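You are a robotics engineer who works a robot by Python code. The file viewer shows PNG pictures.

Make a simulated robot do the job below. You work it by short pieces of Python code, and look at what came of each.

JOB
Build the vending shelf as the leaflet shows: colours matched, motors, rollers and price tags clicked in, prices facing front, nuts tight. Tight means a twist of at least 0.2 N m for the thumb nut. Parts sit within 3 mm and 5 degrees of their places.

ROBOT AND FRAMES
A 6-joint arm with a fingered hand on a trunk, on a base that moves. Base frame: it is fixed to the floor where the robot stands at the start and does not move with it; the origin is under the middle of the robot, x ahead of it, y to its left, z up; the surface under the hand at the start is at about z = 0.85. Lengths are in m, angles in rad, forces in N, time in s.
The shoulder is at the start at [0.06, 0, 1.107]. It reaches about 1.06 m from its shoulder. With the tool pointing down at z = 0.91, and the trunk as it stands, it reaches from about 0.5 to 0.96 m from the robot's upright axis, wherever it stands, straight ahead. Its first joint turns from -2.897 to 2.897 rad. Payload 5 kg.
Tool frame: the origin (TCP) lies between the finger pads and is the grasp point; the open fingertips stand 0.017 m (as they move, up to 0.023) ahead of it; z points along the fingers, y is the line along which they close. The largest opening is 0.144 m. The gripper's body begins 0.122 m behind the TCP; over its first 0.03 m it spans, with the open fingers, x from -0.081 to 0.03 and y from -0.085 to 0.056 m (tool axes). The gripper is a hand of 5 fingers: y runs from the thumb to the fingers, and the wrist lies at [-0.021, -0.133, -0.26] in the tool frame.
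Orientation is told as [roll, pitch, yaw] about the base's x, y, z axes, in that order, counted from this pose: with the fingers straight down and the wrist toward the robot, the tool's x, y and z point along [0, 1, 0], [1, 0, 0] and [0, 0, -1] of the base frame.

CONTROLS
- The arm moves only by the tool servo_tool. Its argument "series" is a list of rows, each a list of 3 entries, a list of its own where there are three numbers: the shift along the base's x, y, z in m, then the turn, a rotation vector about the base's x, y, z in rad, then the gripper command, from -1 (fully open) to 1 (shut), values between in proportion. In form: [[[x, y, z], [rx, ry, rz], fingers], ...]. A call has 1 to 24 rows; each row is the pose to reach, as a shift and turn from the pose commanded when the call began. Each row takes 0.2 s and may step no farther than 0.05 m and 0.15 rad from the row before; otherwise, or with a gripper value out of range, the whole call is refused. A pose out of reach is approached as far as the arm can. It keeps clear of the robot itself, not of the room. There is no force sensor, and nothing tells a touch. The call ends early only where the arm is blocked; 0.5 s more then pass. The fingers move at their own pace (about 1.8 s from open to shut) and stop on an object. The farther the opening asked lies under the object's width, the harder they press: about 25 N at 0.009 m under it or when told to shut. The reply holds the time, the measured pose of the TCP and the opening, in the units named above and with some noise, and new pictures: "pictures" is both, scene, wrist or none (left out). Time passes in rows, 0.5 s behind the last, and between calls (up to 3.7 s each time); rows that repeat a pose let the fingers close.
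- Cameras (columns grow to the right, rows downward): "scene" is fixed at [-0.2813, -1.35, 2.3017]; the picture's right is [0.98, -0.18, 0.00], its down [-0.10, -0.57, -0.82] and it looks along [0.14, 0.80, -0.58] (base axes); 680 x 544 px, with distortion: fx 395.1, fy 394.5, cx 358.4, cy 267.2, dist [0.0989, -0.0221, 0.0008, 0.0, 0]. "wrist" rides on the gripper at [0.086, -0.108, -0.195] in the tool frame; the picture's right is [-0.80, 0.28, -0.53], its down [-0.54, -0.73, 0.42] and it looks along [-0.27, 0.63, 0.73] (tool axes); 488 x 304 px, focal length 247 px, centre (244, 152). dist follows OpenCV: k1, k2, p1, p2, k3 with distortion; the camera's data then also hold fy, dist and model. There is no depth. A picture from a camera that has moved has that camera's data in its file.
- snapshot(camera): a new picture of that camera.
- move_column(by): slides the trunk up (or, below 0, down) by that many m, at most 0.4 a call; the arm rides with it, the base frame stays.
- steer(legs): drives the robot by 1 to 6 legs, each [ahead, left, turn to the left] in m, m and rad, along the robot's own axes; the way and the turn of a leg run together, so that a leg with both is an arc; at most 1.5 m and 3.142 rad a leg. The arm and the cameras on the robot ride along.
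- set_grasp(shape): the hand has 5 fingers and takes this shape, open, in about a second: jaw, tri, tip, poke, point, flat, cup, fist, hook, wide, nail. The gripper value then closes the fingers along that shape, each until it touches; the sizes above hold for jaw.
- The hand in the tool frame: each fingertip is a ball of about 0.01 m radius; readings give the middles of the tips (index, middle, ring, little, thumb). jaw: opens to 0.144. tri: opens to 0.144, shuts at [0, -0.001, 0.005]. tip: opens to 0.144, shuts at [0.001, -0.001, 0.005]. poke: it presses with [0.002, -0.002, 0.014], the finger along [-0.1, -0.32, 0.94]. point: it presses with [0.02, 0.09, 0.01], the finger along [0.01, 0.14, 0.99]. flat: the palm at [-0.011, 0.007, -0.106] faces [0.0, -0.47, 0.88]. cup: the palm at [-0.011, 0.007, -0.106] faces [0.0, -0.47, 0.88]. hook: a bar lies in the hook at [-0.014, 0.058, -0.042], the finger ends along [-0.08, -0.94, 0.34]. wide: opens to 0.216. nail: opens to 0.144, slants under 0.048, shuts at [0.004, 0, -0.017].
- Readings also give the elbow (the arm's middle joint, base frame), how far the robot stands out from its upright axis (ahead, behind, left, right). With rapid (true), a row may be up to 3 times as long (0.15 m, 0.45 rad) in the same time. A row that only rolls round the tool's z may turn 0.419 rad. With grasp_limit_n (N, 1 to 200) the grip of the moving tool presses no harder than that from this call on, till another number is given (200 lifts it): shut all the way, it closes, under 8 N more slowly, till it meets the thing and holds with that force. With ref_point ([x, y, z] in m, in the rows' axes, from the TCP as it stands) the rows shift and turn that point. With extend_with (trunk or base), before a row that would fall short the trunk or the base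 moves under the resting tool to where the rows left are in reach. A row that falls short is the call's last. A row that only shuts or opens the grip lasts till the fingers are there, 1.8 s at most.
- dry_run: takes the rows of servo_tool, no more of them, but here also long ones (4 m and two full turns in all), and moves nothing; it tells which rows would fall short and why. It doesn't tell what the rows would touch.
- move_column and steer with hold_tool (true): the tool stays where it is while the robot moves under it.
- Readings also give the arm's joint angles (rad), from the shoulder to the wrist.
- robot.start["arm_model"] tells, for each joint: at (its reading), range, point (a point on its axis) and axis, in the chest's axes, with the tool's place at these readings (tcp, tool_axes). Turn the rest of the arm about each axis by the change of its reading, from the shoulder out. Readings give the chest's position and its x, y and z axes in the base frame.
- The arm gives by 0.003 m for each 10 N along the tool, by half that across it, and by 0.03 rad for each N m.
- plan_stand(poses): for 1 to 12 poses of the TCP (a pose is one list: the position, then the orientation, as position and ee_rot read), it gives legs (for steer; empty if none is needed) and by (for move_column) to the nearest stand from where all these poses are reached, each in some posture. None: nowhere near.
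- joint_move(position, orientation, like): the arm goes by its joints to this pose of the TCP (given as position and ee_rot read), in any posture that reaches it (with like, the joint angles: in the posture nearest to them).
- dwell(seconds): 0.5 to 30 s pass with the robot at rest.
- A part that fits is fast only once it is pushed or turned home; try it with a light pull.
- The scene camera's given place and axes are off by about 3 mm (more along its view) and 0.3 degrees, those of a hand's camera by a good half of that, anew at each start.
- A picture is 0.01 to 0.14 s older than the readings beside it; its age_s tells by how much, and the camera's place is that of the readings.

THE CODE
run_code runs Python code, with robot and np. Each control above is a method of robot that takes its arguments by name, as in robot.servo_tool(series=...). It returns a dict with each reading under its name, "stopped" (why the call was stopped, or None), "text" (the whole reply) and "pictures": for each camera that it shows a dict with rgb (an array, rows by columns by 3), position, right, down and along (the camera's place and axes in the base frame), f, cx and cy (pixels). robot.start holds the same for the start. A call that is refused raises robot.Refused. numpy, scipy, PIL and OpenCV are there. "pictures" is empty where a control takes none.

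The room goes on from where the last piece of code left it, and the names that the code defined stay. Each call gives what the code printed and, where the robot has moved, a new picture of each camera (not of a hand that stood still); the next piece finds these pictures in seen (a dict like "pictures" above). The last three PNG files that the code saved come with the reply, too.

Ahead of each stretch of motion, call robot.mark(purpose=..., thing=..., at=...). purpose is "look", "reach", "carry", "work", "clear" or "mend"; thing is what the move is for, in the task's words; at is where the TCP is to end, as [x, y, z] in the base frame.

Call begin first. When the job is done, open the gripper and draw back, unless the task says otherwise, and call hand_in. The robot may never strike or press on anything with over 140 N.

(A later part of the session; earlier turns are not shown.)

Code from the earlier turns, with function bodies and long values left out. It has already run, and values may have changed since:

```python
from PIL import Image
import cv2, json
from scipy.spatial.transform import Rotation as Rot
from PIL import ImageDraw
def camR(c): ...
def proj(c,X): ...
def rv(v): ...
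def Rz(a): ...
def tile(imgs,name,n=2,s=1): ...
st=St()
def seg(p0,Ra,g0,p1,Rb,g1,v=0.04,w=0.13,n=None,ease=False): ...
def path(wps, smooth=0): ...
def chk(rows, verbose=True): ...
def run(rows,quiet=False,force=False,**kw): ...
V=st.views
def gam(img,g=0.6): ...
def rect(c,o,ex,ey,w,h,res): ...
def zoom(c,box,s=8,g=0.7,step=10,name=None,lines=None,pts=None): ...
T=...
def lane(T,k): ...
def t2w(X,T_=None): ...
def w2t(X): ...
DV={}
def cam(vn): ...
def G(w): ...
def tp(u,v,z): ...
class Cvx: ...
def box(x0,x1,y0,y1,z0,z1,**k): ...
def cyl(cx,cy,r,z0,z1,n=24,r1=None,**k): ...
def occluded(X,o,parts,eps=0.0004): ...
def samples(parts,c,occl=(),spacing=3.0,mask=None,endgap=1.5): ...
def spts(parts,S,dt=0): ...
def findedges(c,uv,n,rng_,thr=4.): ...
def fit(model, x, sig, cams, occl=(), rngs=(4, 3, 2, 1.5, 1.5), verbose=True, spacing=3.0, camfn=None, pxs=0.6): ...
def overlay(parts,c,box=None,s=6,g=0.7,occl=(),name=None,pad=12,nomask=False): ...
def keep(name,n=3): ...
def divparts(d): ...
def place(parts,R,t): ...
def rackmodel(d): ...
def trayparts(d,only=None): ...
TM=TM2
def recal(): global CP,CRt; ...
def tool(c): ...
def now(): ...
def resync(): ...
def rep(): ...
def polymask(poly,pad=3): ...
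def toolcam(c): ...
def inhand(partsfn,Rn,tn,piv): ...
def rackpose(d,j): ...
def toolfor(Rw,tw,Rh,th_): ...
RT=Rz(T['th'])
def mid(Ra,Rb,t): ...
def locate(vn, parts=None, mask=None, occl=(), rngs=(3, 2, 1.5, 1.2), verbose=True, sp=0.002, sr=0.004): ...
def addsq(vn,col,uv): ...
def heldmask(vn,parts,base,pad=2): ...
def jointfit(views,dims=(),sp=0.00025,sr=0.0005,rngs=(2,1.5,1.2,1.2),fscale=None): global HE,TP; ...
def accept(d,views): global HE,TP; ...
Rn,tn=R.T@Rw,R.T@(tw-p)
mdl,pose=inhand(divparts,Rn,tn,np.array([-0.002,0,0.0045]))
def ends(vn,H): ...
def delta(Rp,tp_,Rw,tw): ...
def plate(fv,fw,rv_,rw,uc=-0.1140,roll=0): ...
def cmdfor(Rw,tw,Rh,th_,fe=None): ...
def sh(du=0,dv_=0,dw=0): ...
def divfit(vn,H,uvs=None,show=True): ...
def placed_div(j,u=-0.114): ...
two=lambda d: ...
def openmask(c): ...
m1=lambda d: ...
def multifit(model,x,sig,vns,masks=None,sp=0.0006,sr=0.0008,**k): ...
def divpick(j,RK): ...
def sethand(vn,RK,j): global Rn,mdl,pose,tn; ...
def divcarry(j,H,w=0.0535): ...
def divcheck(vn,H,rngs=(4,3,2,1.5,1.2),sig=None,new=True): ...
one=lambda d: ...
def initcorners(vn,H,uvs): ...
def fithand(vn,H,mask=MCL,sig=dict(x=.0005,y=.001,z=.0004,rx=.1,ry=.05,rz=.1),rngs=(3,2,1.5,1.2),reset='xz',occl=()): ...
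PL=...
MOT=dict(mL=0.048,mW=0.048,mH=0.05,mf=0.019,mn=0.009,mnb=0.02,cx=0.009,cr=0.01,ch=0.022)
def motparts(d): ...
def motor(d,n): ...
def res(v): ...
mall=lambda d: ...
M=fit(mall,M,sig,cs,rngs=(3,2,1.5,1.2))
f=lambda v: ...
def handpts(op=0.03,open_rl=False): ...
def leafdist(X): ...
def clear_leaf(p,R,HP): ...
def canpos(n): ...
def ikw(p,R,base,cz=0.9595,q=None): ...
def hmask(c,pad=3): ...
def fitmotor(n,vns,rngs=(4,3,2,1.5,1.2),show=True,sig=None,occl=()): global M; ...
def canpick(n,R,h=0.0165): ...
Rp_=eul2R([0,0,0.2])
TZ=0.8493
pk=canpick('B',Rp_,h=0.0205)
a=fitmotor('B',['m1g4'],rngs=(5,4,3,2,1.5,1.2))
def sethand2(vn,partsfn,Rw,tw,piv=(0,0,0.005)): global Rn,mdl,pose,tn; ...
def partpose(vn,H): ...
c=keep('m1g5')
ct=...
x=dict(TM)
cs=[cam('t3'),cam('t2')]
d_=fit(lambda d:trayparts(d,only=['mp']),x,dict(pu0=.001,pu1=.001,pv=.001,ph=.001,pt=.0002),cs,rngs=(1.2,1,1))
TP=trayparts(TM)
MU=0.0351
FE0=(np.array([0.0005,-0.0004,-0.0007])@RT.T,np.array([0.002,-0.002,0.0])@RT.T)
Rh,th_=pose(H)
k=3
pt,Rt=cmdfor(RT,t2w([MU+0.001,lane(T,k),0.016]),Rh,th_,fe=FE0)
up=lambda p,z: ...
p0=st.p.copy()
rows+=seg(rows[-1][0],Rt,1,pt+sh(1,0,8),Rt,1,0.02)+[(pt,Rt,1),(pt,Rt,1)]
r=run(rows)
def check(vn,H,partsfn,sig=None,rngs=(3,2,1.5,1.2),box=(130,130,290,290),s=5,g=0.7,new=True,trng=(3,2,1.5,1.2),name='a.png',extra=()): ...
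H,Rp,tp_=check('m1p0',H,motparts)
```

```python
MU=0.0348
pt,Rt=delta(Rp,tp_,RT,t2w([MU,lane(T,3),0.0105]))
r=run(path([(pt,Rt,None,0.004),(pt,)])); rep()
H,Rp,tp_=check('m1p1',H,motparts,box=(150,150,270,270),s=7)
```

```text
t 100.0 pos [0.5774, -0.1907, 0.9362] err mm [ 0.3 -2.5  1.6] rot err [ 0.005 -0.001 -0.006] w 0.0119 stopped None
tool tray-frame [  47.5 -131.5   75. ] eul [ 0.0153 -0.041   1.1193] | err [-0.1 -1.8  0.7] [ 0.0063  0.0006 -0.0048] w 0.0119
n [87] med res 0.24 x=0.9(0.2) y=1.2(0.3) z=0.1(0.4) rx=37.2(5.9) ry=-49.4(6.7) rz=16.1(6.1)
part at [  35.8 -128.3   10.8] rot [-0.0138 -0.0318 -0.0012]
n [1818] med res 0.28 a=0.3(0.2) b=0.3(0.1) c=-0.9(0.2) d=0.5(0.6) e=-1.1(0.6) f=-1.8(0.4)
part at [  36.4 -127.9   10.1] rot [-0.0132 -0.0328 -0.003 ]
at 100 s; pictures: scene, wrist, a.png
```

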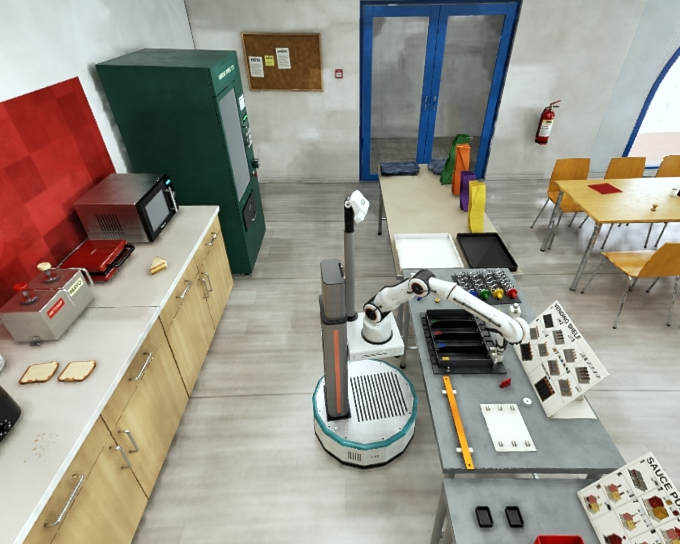

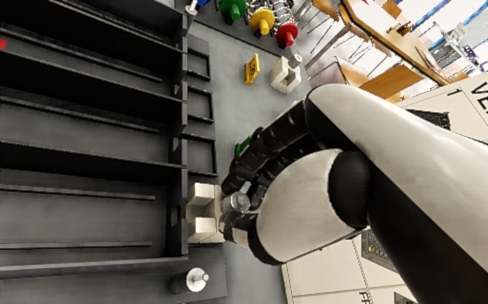

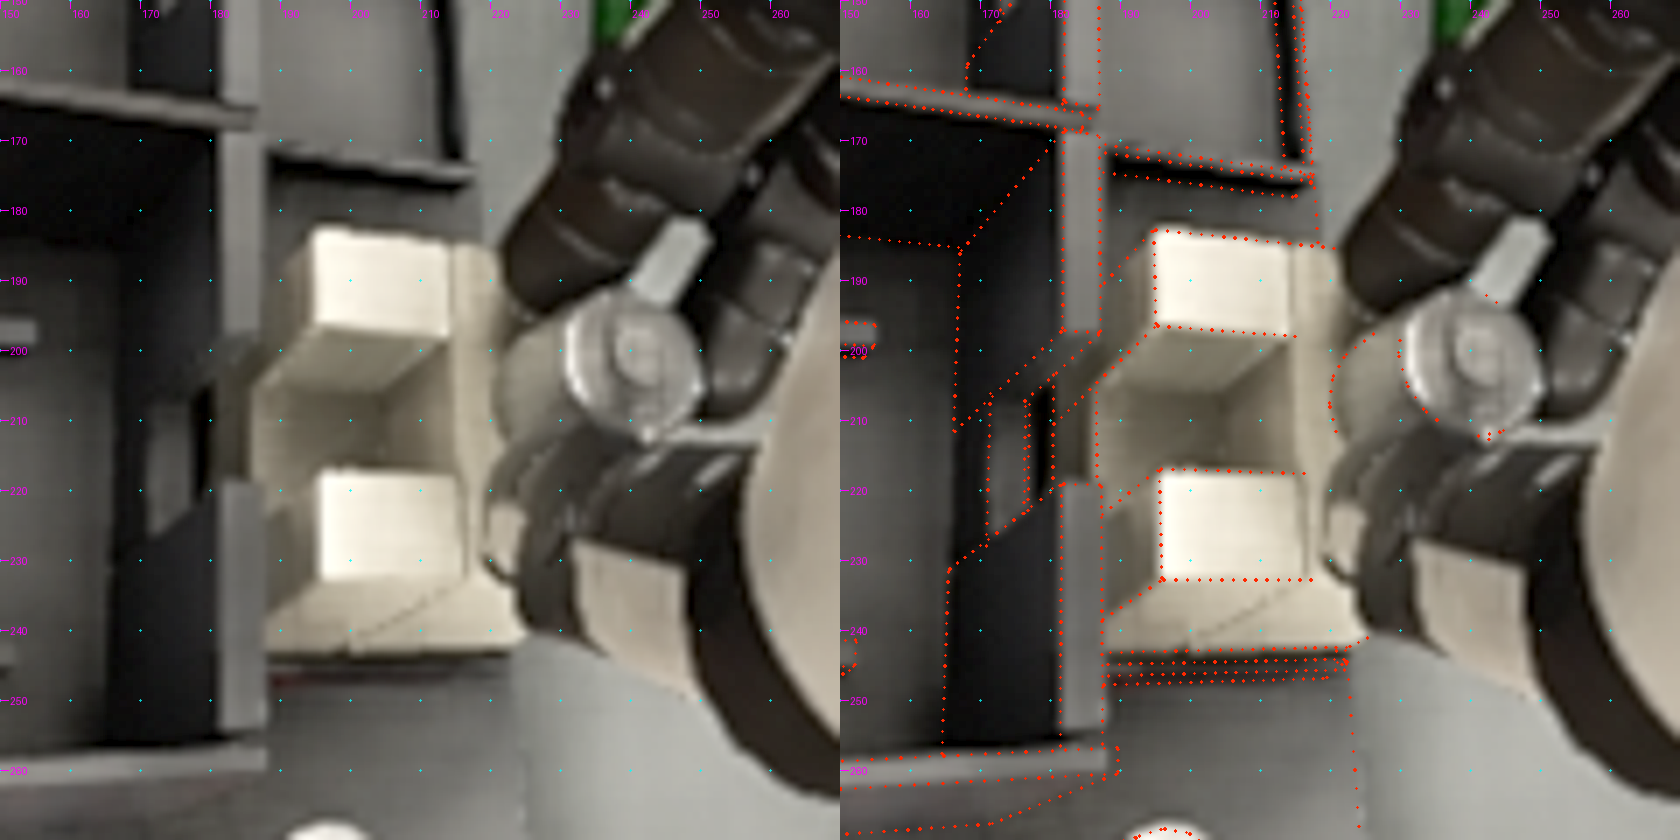

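```python
def tool_in_world(vn):
    c=cam(vn); ct=toolcam(V[vn]); R=camR(c).T@camR(ct); return c['position']-R@ct['position'],R
def motmask(c,H):
    m=hmask(c,1); ct=toolcam(c); can=mdl(H)[-1]; topv=can.v[16:]
    k=np.zeros_like(m); cv2.fillConvexPoly(k,cv2.convexHull(np.round(proj(ct,topv)-0.5).astype(np.int32)),1); k=cv2.dilate(k,np.ones((5,5),np.uint8))
    return m*(1-k)
def check(vn,H,partsfn,sig=None,rngs=(3,2,1.5,1.2),box=(130,130,290,290),s=5,g=0.7,new=True,trng=(3,2,1.5,1.2),name='a.png',extra=(),maskfn=None,spacing=1.5):
    if new: keep(vn)
    c=V[vn]; m=hmask(c,2)
    Rp,tp_=partpose(vn,H,False); held=place(partsfn(H),Rp,tp_)
    DV[vn]=locate(vn,parts=TP+list(extra),mask=heldmask(vn,held,m,4),occl=PL,rngs=trng,sp=0.0008,sr=0.001)
    p,R=tool_in_world(vn); near=[q for q in TP+PL if np.linalg.norm(np.clip(p,q.v.min(0),q.v.max(0))-p)<0.2]
    occ=[Cvx(q.v+(q.v-q.v.mean(0))/np.abs(q.v-q.v.mean(0)).clip(1e-9)*0.0003).tf(R.T,-R.T@p) for q in near]
    ct=toolcam(c); ct['mask']=maskfn(c,H) if maskfn else m
    H=fit(mdl,H,sig or dict(x=.001,y=.001,z=.0005,rx=.02,ry=.02,rz=.03),[ct],rngs=rngs,occl=occ,spacing=spacing)
    Rp,tp_=partpose(vn,H); held=place(partsfn(H),Rp,tp_)
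    if name: tile([zoom(cam(vn),box,s,g),overlay(TP+held+PL,cam(vn),box,s,g,nomask=True)],name,2)
    return H,Rp,tp_
def partpose(vn,H,verbose=True):
    Rh,th_=pose(H); pw,Rw=tool_in_world(vn); Rp,tp_=Rw@Rh,Rw@th_+pw
    if verbose: print('part at',(w2t(tp_)*1000).round(1),'rot',Rot.from_matrix(RT.T@Rp).as_rotvec().round(4))
    return Rp,tp_
Ha=dict(H); Ha.update(ry=-0.025,x=0.0003,y=0.0007)
ct=toolcam(V['m1g5']); ct['mask']=motmask(V['m1g5'],Ha); x=dict(Ha); x.update(rz=-0.02,rx=0.023)
fit(mdl,x,dict(x=.001,y=.001,z=.0005,rx=.02,ry=.02,rz=.03),[ct],rngs=(2,1.5,1.2),spacing=1.5)
Hb,_,_=check('m1p0',Ha,motparts,new=False,maskfn=motmask,name=None,rngs=(2,1.5,1.2))
H,Rp,tp_=check('m1p1',Ha,motparts,new=False,maskfn=motmask,box=(150,150,270,270),s=7,rngs=(2,1.5,1.2))
```

```text
n [212] med res 0.26 x=-0.1(0.2) y=0.5(0.2) z=0.2(0.4) rx=24.1(3.6) ry=-21.0(3.7) rz=-18.1(3.9)
n [1875] med res 0.30 a=-0.6(0.2) b=0.6(0.1) c=-0.3(0.2) d=0.7(0.6) e=-1.7(0.6) f=-0.0(0.4)
n [183] med res 0.22 x=0.7(0.2) y=0.8(0.2) z=-0.1(0.4) rx=33.1(3.8) ry=-26.9(4.5) rz=16.8(4.1)
part at [  35.6 -128.    17.1] rot [-0.008   0.0061 -0.0417]
n [1773] med res 0.29 a=0.3(0.2) b=0.4(0.1) c=-0.9(0.2) d=0.3(0.6) e=-1.1(0.6) f=-1.7(0.4)
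n [167] med res 0.23 x=0.8(0.2) y=1.0(0.2) z=-0.1(0.4) rx=39.3(4.2) ry=-37.4(5.2) rz=15.9(4.2)
part at [  35.7 -128.    10.4] rot [-0.0099 -0.0212 -0.0024]
at 100 s; pictures: a.png
```

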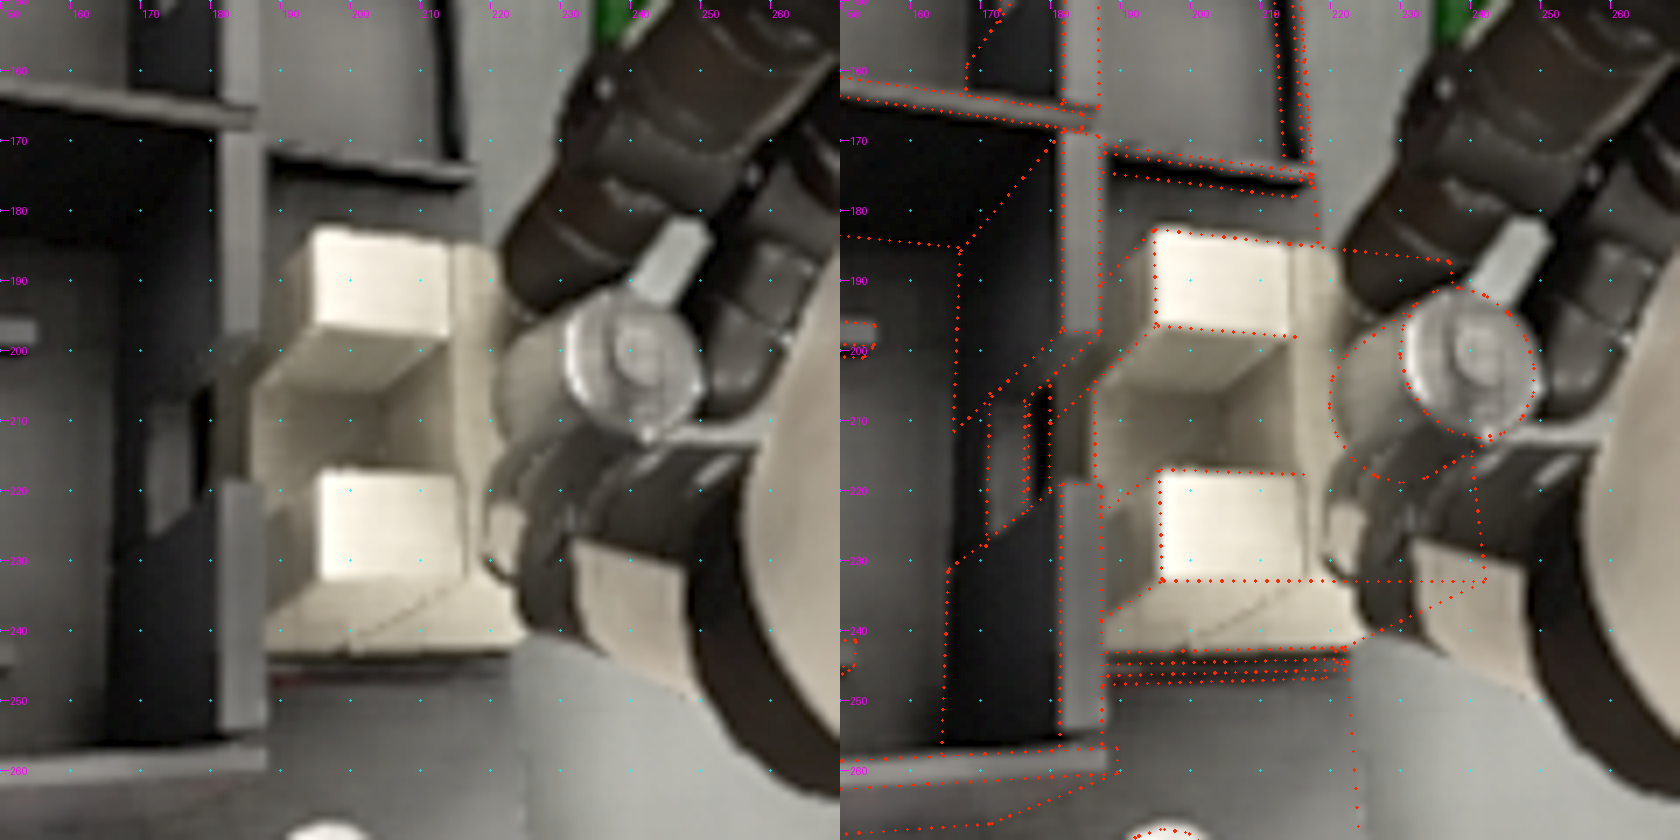

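```python
pt,Rt=delta(Rp,tp_,RT@rv([0,-0.008,0]),t2w([0.035,lane(T,3),0.0098]))
r=run(path([(pt,Rt,None),(pt+sh(0,0,-10),None,None,0.0035)])); rep(); print(r['fingertips'])
H,Rp,tp_=check('m1p2',H,motparts,maskfn=motmask,box=(150,150,270,270),s=7,sig=dict(x=.001,y=.001,z=.001,rx=.02,ry=.02,rz=.03))
```

```text
t 101.3 pos [0.5769, -0.1894, 0.9358] err mm [-0.3 -1.  12. ] rot err [-0.002 -0.002 -0.002] w 0.0119 stopped None
tool tray-frame [  46.3 -130.6   73.6] eul [ 0.0283 -0.0385  1.1227] | err [-1.5 -0.8 10.2] [-0.0002  0.0001 -0.0033] w 0.0119
[[0.0124, 0.0161, 0.0063], [-0.0129, 0.0131, 0.0059], [-0.0362, -0.0065, -0.0937], [-0.0529, -0.0064, -0.1004], [0.0011, -0.0183, 0.0042]]
n [1793] med res 0.28 a=0.4(0.2) b=-0.0(0.1) c=-1.2(0.2) d=1.0(0.6) e=-2.7(0.6) f=0.1(0.4)
n [157] med res 0.20 x=1.1(0.2) y=1.0(0.3) z=-0.5(0.6) rx=40.9(4.8) ry=-53.1(6.6) rz=8.5(4.6)
part at [  34.6 -127.4    9.3] rot [-0.0139 -0.0236  0.0104]
at 101 s; pictures: scene, wrist, a.png
```

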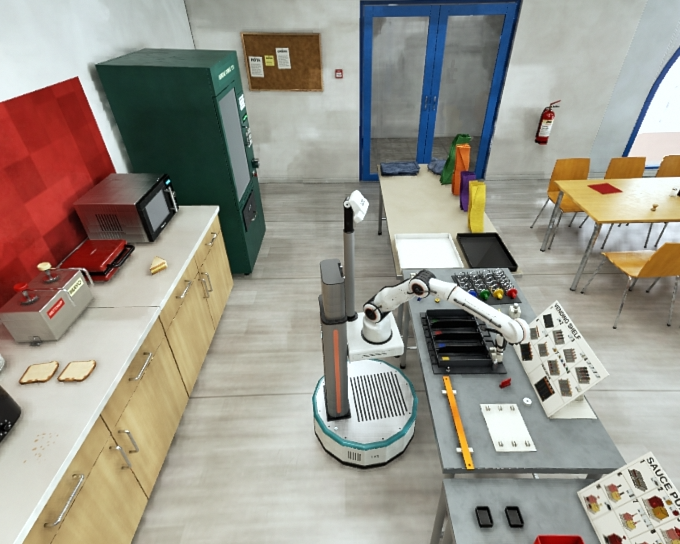

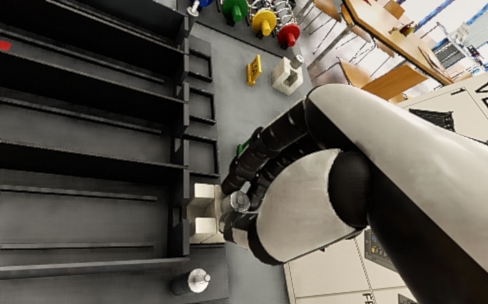

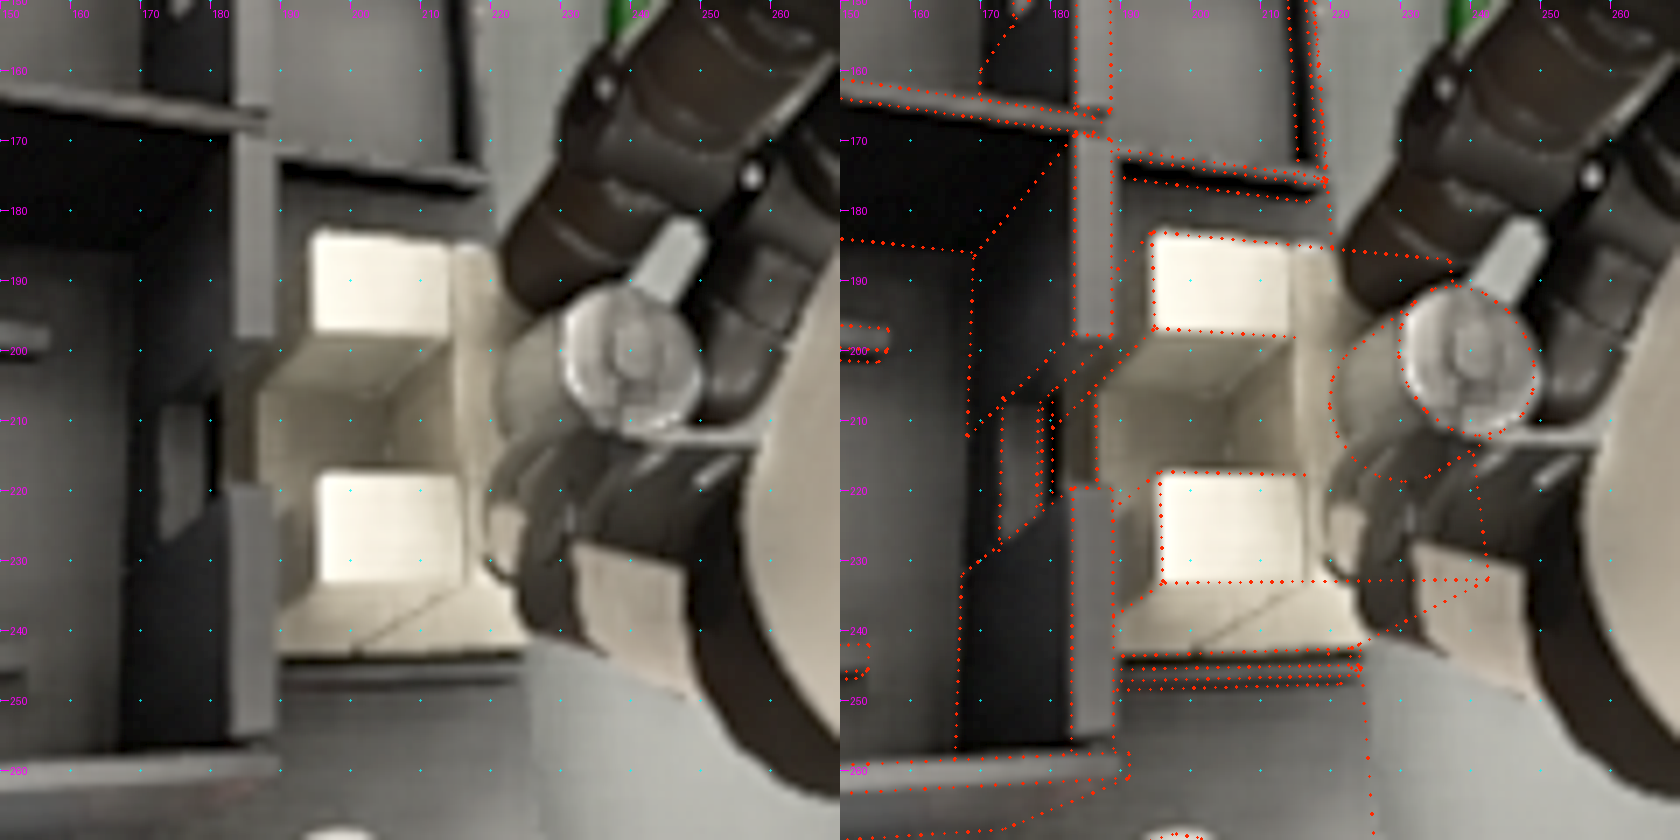

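```python
robot.mark(purpose="mend",thing="motor 1",at=t2w([0.046,lane(T,3),0.063]).tolist())
r=run(path([(st.p+sh(0,0,11),None,None,0.006)])); rep()
def trect(c,u0,u1,v0,v1,w,res=0.0001,g=0.7,grid=0.005,lab=2):
    img=rect(c,t2w([u1,v1,w]),RT@[0,-1,0],RT@[-1,0,0],v1-v0,u1-u0,res)
    im=Image.fromarray(gam(img,g)); d=ImageDraw.Draw(im,'RGBA')
    for i in range(int(np.ceil(u0/grid)),int(u1/grid)+1):
        y=(u1-i*grid)/res; d.line([(0,y),(10,y)],fill=(255,0,255,255))
        if i%lab==0: d.text((12,y-5),'%d'%round(i*grid*1000),fill=(255,0,255,255))
        for j in range(int(np.ceil(v0/grid)),int(v1/grid)+1):
            x=(v1-j*grid)/res; d.ellipse([x-1,y-1,x+1,y+1],fill=(0,255,255,220))
    for j in range(int(np.ceil(v0/grid)),int(v1/grid)+1):
        x=(v1-j*grid)/res; d.line([(x,0),(x,10)],fill=(255,0,255,255))
        if j%lab==0: d.text((x-8,12),'%d'%round(j*grid*1000),fill=(255,0,255,255))
    return np.array(im)
tile([trect(cam('t3'),-0.005,0.07,0.005,0.08,0.008),trect(cam('t3'),-0.005,0.07,0.09,0.165,0.008),trect(cam('m1p1'),-0.005,0.07,-0.08,-0.005,0.008),trect(cam('m1p2'),-0.005,0.07,-0.17,-0.095,0.008)],'a.png',2)
```

```text
t 102.0 pos [0.5782, -0.1886, 0.9354] err mm [ 1.  -0.2  0.6] rot err [ 0.005  0.001 -0.002] w 0.0098 stopped None
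tool tray-frame [  47.9 -128.9   73.9] eul [ 0.0321 -0.0415  1.1236] | err [ 0.1  0.9 -0.6] [ 0.0042  0.0022 -0.0023] w 0.0098
at 102 s; pictures: scene, wrist, a.png
```

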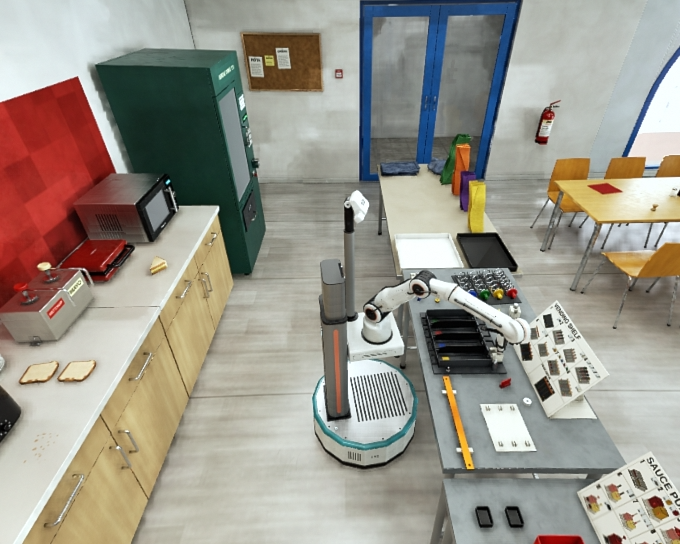

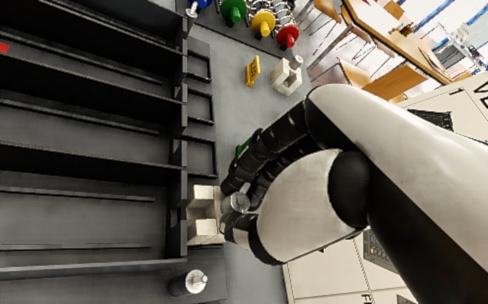

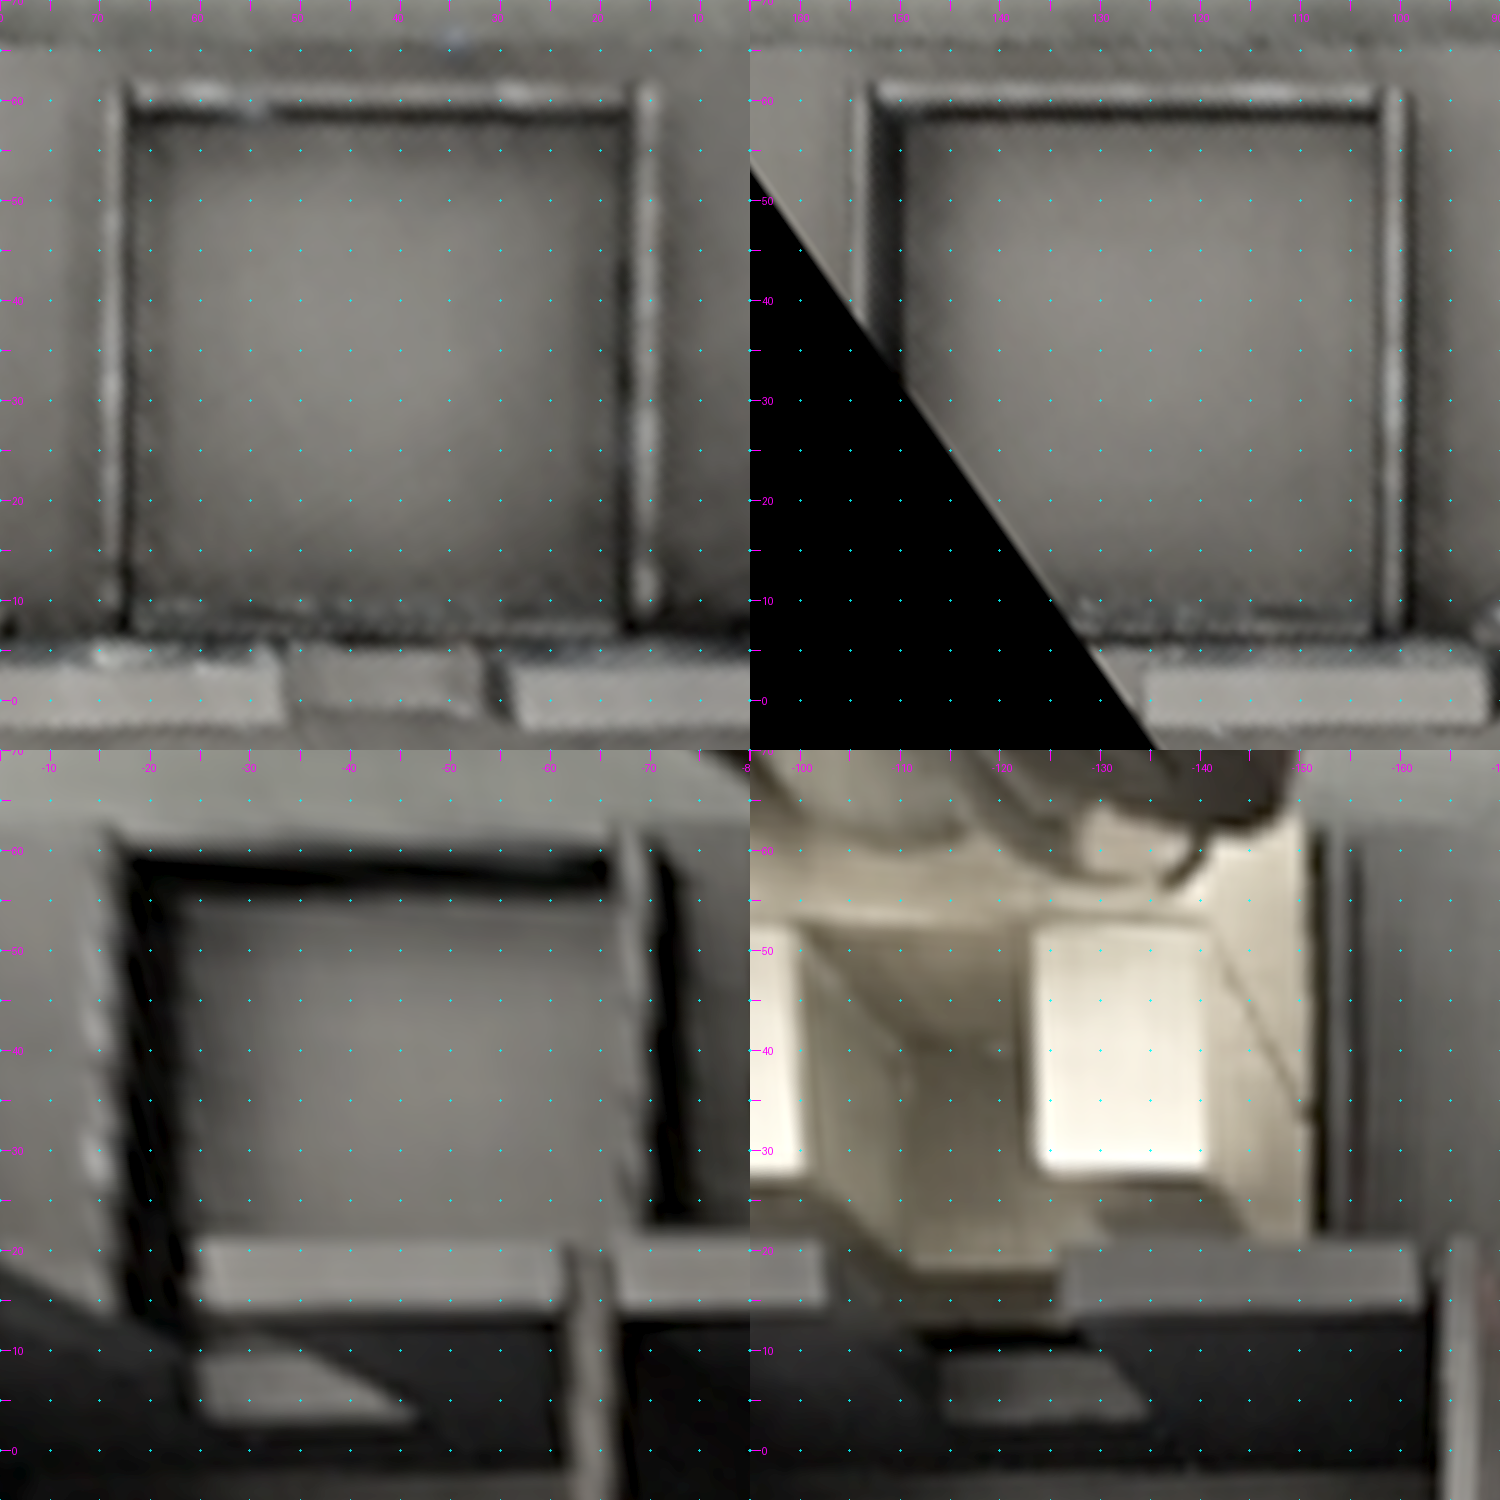

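```python
import inspect
H,Rp,tp_=check('m1p3',H,motparts,maskfn=motmask,box=(150,150,270,270),s=7)
print(H); rep(); print(M); print(MU)
Image.fromarray(zoom(cam('m1p3'),(0,0,488,304),3,0.8)).save('b.png')
```

```text
n [1775] med res 0.30 a=0.4(0.2) b=-1.3(0.1) c=-0.1(0.2) d=1.1(0.6) e=-2.4(0.6) f=0.2(0.4)
n [166] med res 0.19 x=1.0(0.2) y=0.6(0.2) z=-0.7(0.4) rx=41.2(3.9) ry=-68.5(4.9) rz=-21.9(4.1)
part at [  36.9 -127.9   10.6] rot [-0.0164 -0.0356  0.0415]
{'mL': 0.0478, 'mW': 0.0479, 'mH': 0.0442, 'mf': 0.0205, 'mn': 0.0098, 'mnb': 0.02, 'cx': 0.0119, 'cr': 0.0105, 'ch': 0.0211, 'x': np.float64(0.0010228630221911794), 'y': np.float64(0.0005826990777565135), 'z': np.float64(-0.0006611855072446371), 'rx': np.float64(0.04121608258770767), 'ry': np.float64(-0.06853102116526211), 'rz': np.float64(-0.021886053125613515)}
tool tray-frame [  47.9 -128.9   73.9] eul [ 0.0321 -0.0415  1.1236] | err [ 0.1  0.9 -0.6] [ 0.0042  0.0022 -0.0023] w 0.0098
{'mL': 0.0478, 'mW': 0.0479, 'mH': 0.0442, 'mf': 0.0205, 'mn': 0.0098, 'mnb': 0.02, 'cx': 0.0119, 'cr': 0.0105, 'ch': 0.0211, 'tz': 0.8493, 'Ax': np.float64(0.37708455333074653), 'Ay': np.float64(0.47062450112044824), 'Aa': np.float64(-0.08046030940787169), 'Bx': np.float64(0.5252588495938117), 'By': np.float64(0.5004592562173341), 'Ba': np.float64(-0.9052850674562183), 'Cx': np.float64(0.7794779163494423), 'Cy': np.float64(-0.026266247504597513), 'Ca': np.float64(2.3121921416801285), 'Dx': np.float64(0.8099435489164238), 'Dy': np.float64(0.09565344983766234), 'Da': np.float64(1.2036020254650206)}
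0.0348
at 102 s; pictures: a.png, b.png
```

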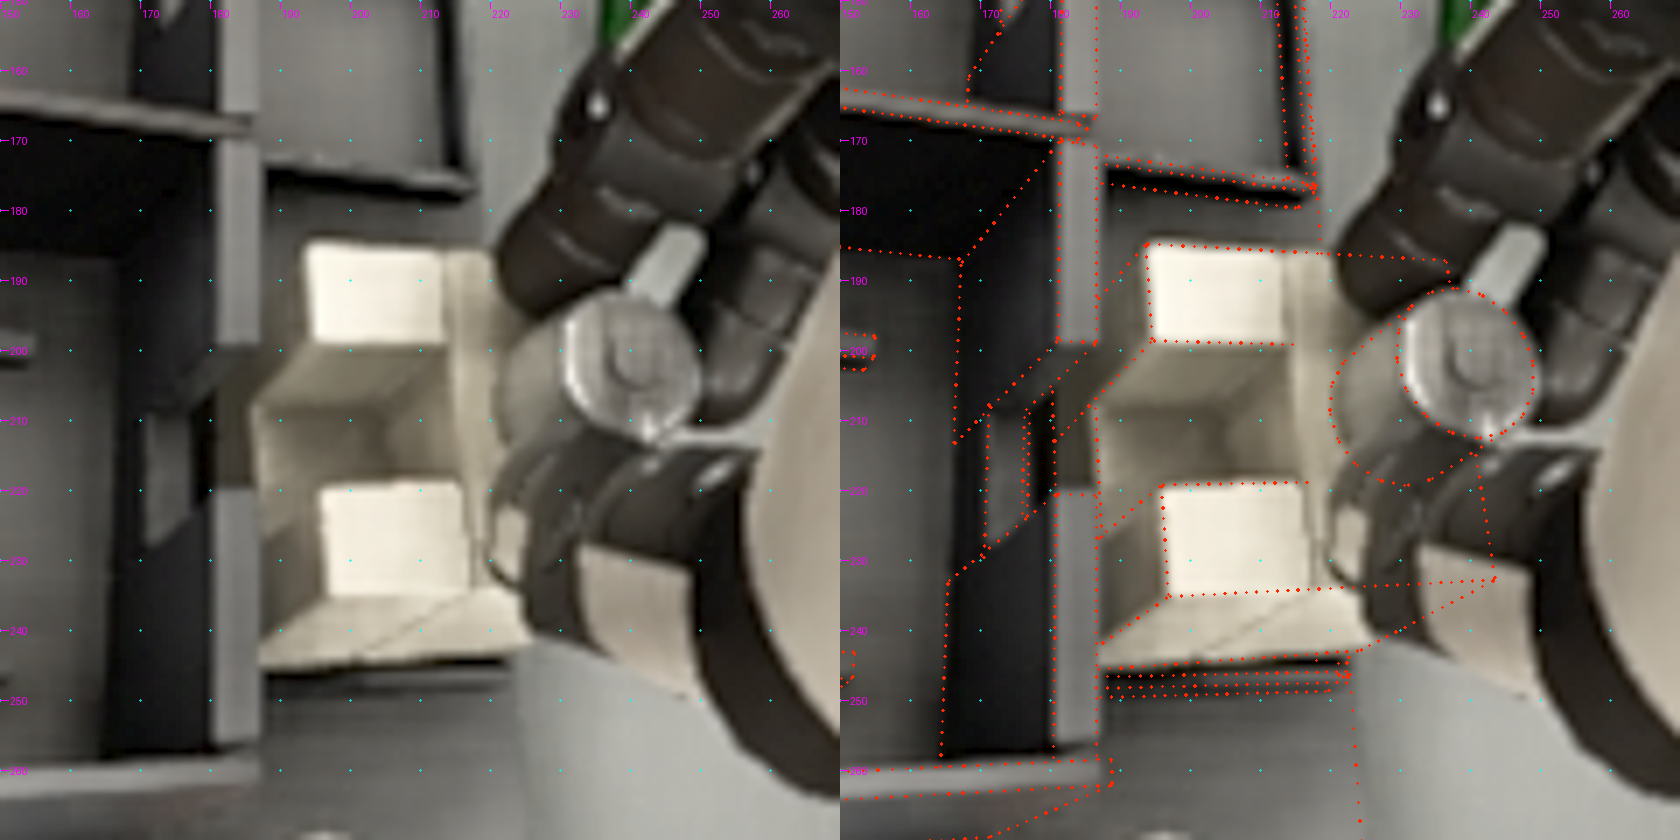

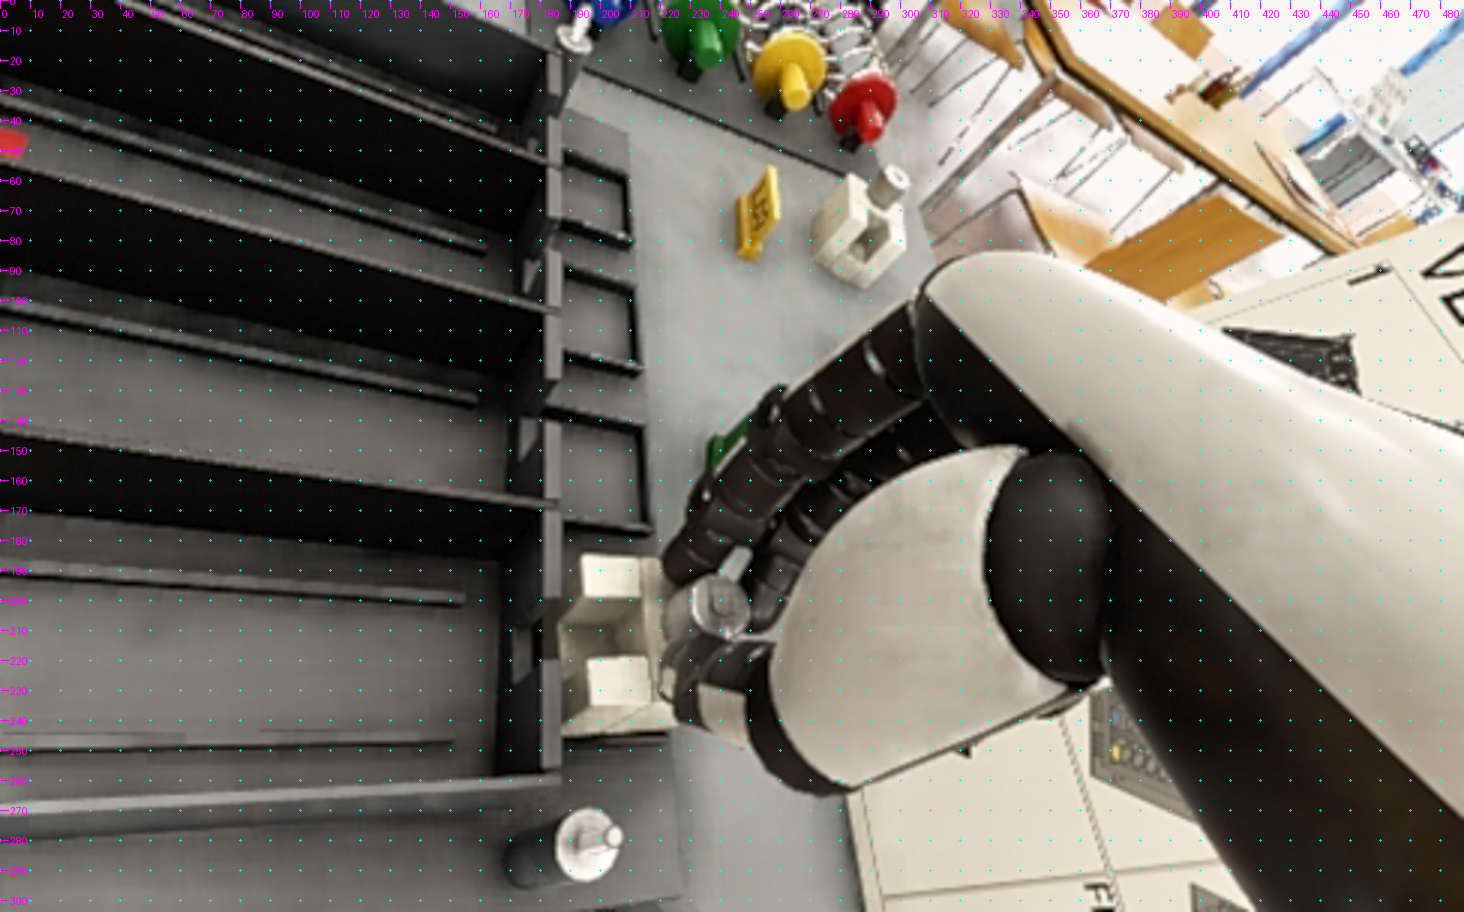

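```python
MU=0.0337
pc,Rc=delta(Rp,tp_,RT,t2w([MU,lane(T,3),0.0115]))
robot.mark(purpose='mend',thing='motor',at=list(map(float,pc)))
print((w2t(pc)*1000).round(1))
run(path([(pc,Rc,1,0.003,0.03)]))
H,Rp,tp_=check('m1p4',H,motparts,maskfn=motmask,box=(150,150,270,270),s=7); rep()
```

```text
[  46.8 -131.1   74.9]
t 102.9 pos [0.5774, -0.191, 0.9373] err mm [ 1.4 -1.5  2.1] rot err [ 0.003  0.001 -0.   ] w 0.0099 stopped None
n [1842] med res 0.32 a=-0.1(0.2) b=0.6(0.1) c=-0.0(0.2) d=1.1(0.6) e=-2.4(0.6) f=0.2(0.4)
n [170] med res 0.17 x=0.8(0.2) y=0.6(0.2) z=-0.8(0.4) rx=41.7(3.9) ry=-85.8(4.7) rz=-55.0(4.1)
part at [  35.6 -128.3   11.3] rot [-0.0093 -0.0192  0.0335]
tool tray-frame [  48.3 -131.7   74.1] eul [ 0.0679 -0.04    1.0813] | err [ 1.6 -0.7 -0.8] [ 0.0025 -0.0008 -0.0017] w 0.0099
at 103 s; pictures: scene, wrist, a.png
```

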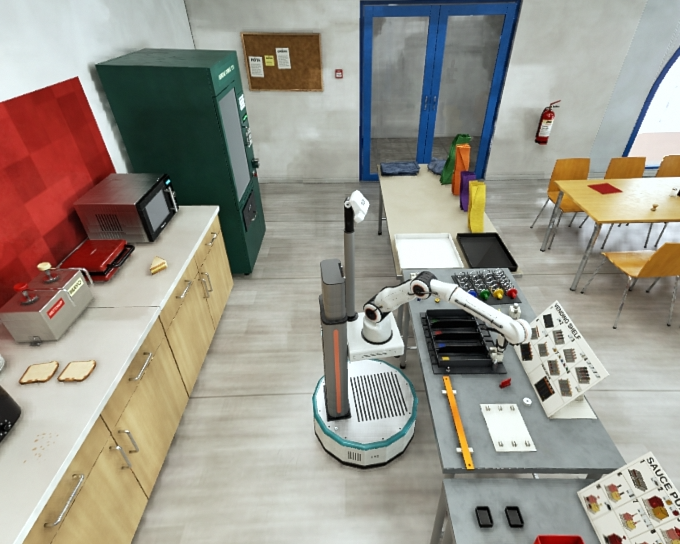

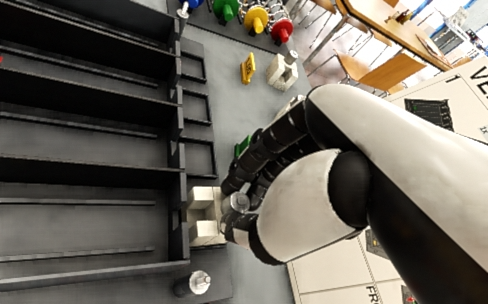

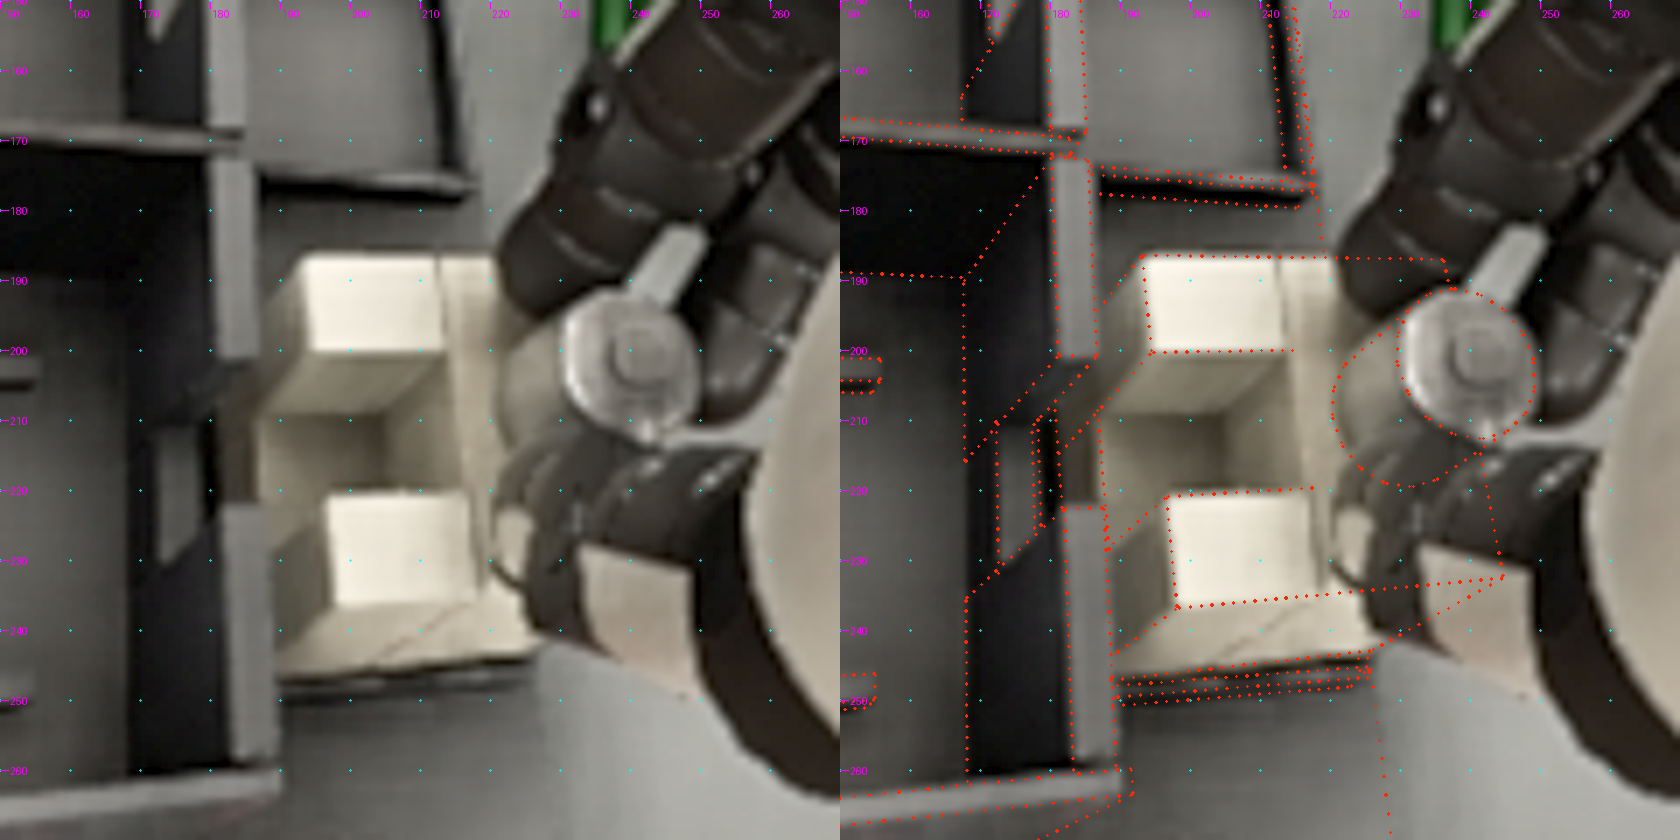

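```python
keep('m1p5',8); DV['m1p5']=locate('m1p5',parts=TP,mask=heldmask('m1p5',place(motparts(H),Rp,tp_),hmask(V['m1p5'],2),4),occl=PL,sp=0.0008,sr=0.001)
rep()
ims=[zoom(cam(n),(175,160,245,260),8,0.55) for n in ['m1p2','m1p3','m1p5']]
tile(ims,'c.png',3)
print(TM); print(st.r['fingertips'])
for l in st.log[-8:]: print(l[0],(w2t(l[1])*1000).round(1),(w2t(np.array(l[3]))*1000).round(1))
```

```text
n [1842] med res 0.32 a=-0.1(0.2) b=0.6(0.1) c=-0.0(0.2) d=1.1(0.6) e=-2.3(0.6) f=0.2(0.4)
tool tray-frame [  48.3 -131.7   74.1] eul [ 0.0679 -0.04    1.0813] | err [ 1.6 -0.7 -0.8] [ 0.0025 -0.0008 -0.0017] w 0.0099
{'x0': np.float64(0.5484782041507895), 'y0': np.float64(-0.05306091709290133), 'z0': np.float64(0.8603191559101976), 'th': np.float64(-0.1438764306384995), 'p': np.float64(0.08499075732170334), 'b0': np.float64(-0.25929970867614155), 'b1': 0.066, 'bw': np.float64(0.2048160555716944), 'bt': 0.003, 'swv': np.float64(0.1714213450972502), 'swt': np.float64(0.0029212054037299467), 'swh': np.float64(0.048114732258783814), 'swu1': np.float64(0.007220085975889429), 'fu': np.float64(-0.23230818315651175), 'ft': np.float64(0.0026695074165277695), 'fh': np.float64(0.02940363374850771), 'bu': np.float64(-0.21868904751231832), 'bg': np.float64(0.002036104014577869), 'rt': np.float64(0.0038252533289739603), 'bh': np.float64(0.029142805838822235), 'ru0': np.float64(-0.21399261716983264), 'ru1': np.float64(-0.014108305232409383), 'rv': np.float64(0.023019162021491024), 'rw': np.float64(0.0017431277676751148), 'rh': np.float64(0.005586927835126387), 'wt': np.float64(0.005332348196498875), 'wh': np.float64(0.04792887620048325), 'nw': np.float64(0.01035968989429984), 'nh': np.float64(0.017588535135526953), 'sw': np.float64(0.0022573893259073955), 'bsh': 0.04, 'bsw': 0.008, 'bst':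 0.003, 'pu0': np.float64(0.00936904539832485), 'pu1': np.float64(0.06007787027889294), 'pv': np.float64(0.02559866751989122), 'pt': np.float64(0.0015943503045054766), 'ph': np.float64(0.007506844885912719), 'tu0': np.float64(-0.2556927222358262), 'tu1': np.float64(-0.23818222458117957), 'tv': np.float64(0.026580704418389667), 'tt': np.float64(0.0019410866986597098), 'tph': np.float64(0.008301251263398203), 'squ': np.float64(-0.18922506312232748), 'sqh': np.float64(0.015365400540220958), 'su': np.float64(0.012349003373298726), 'sv': np.float64(0.18805310945225592), 'sh': np.float64(0.06759999884618251), 'poh': np.float64(0.049346498442978594), 'por': np.float64(0.008550989547276093), 'sr': np.float64(0.002753492631445998), 'pinu': np.float64(-0.19291796015763107), 'pinv': np.float64(0.18984783610583933), 'pinh': np.float64(0.018793951927290525), 'colh': 0.002, 'colr': np.float64(0.008189282754987443), 'pinr': np.float64(0.003660919537542474)}
[[0.0135, 0.0156, 0.0072], [-0.0129, 0.0131, 0.0059], [-0.0362, -0.0065, -0.0937], [-0.0529, -0.0064, -0.1004], [0.0004, -0.0175, 0.0048]]
91.6 [-93.  534.1  53.7] [-91.3 534.2  54.5]
93.1 [-93.  534.1  53.7] [-91.6 532.2  54.1]
94.2 [-93.  534.1  93.7] [-92.3 533.2  94.8]
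99.4 [  48.9 -130.2   80.5] [  49.4 -132.6   80.8]
100.0 [  47.7 -129.6   74.3] [  48.4 -132.1   75.9]
101.3 [  47.8 -129.8   63.5] [  47.7 -130.9   75.5]
102.0 [  47.8 -129.8   74.5] [  48.8 -129.9   75.1]
102.9 [  46.8 -131.1   74.9] [  48.4 -132.4   77. ]
at 103 s; pictures: c.png
```

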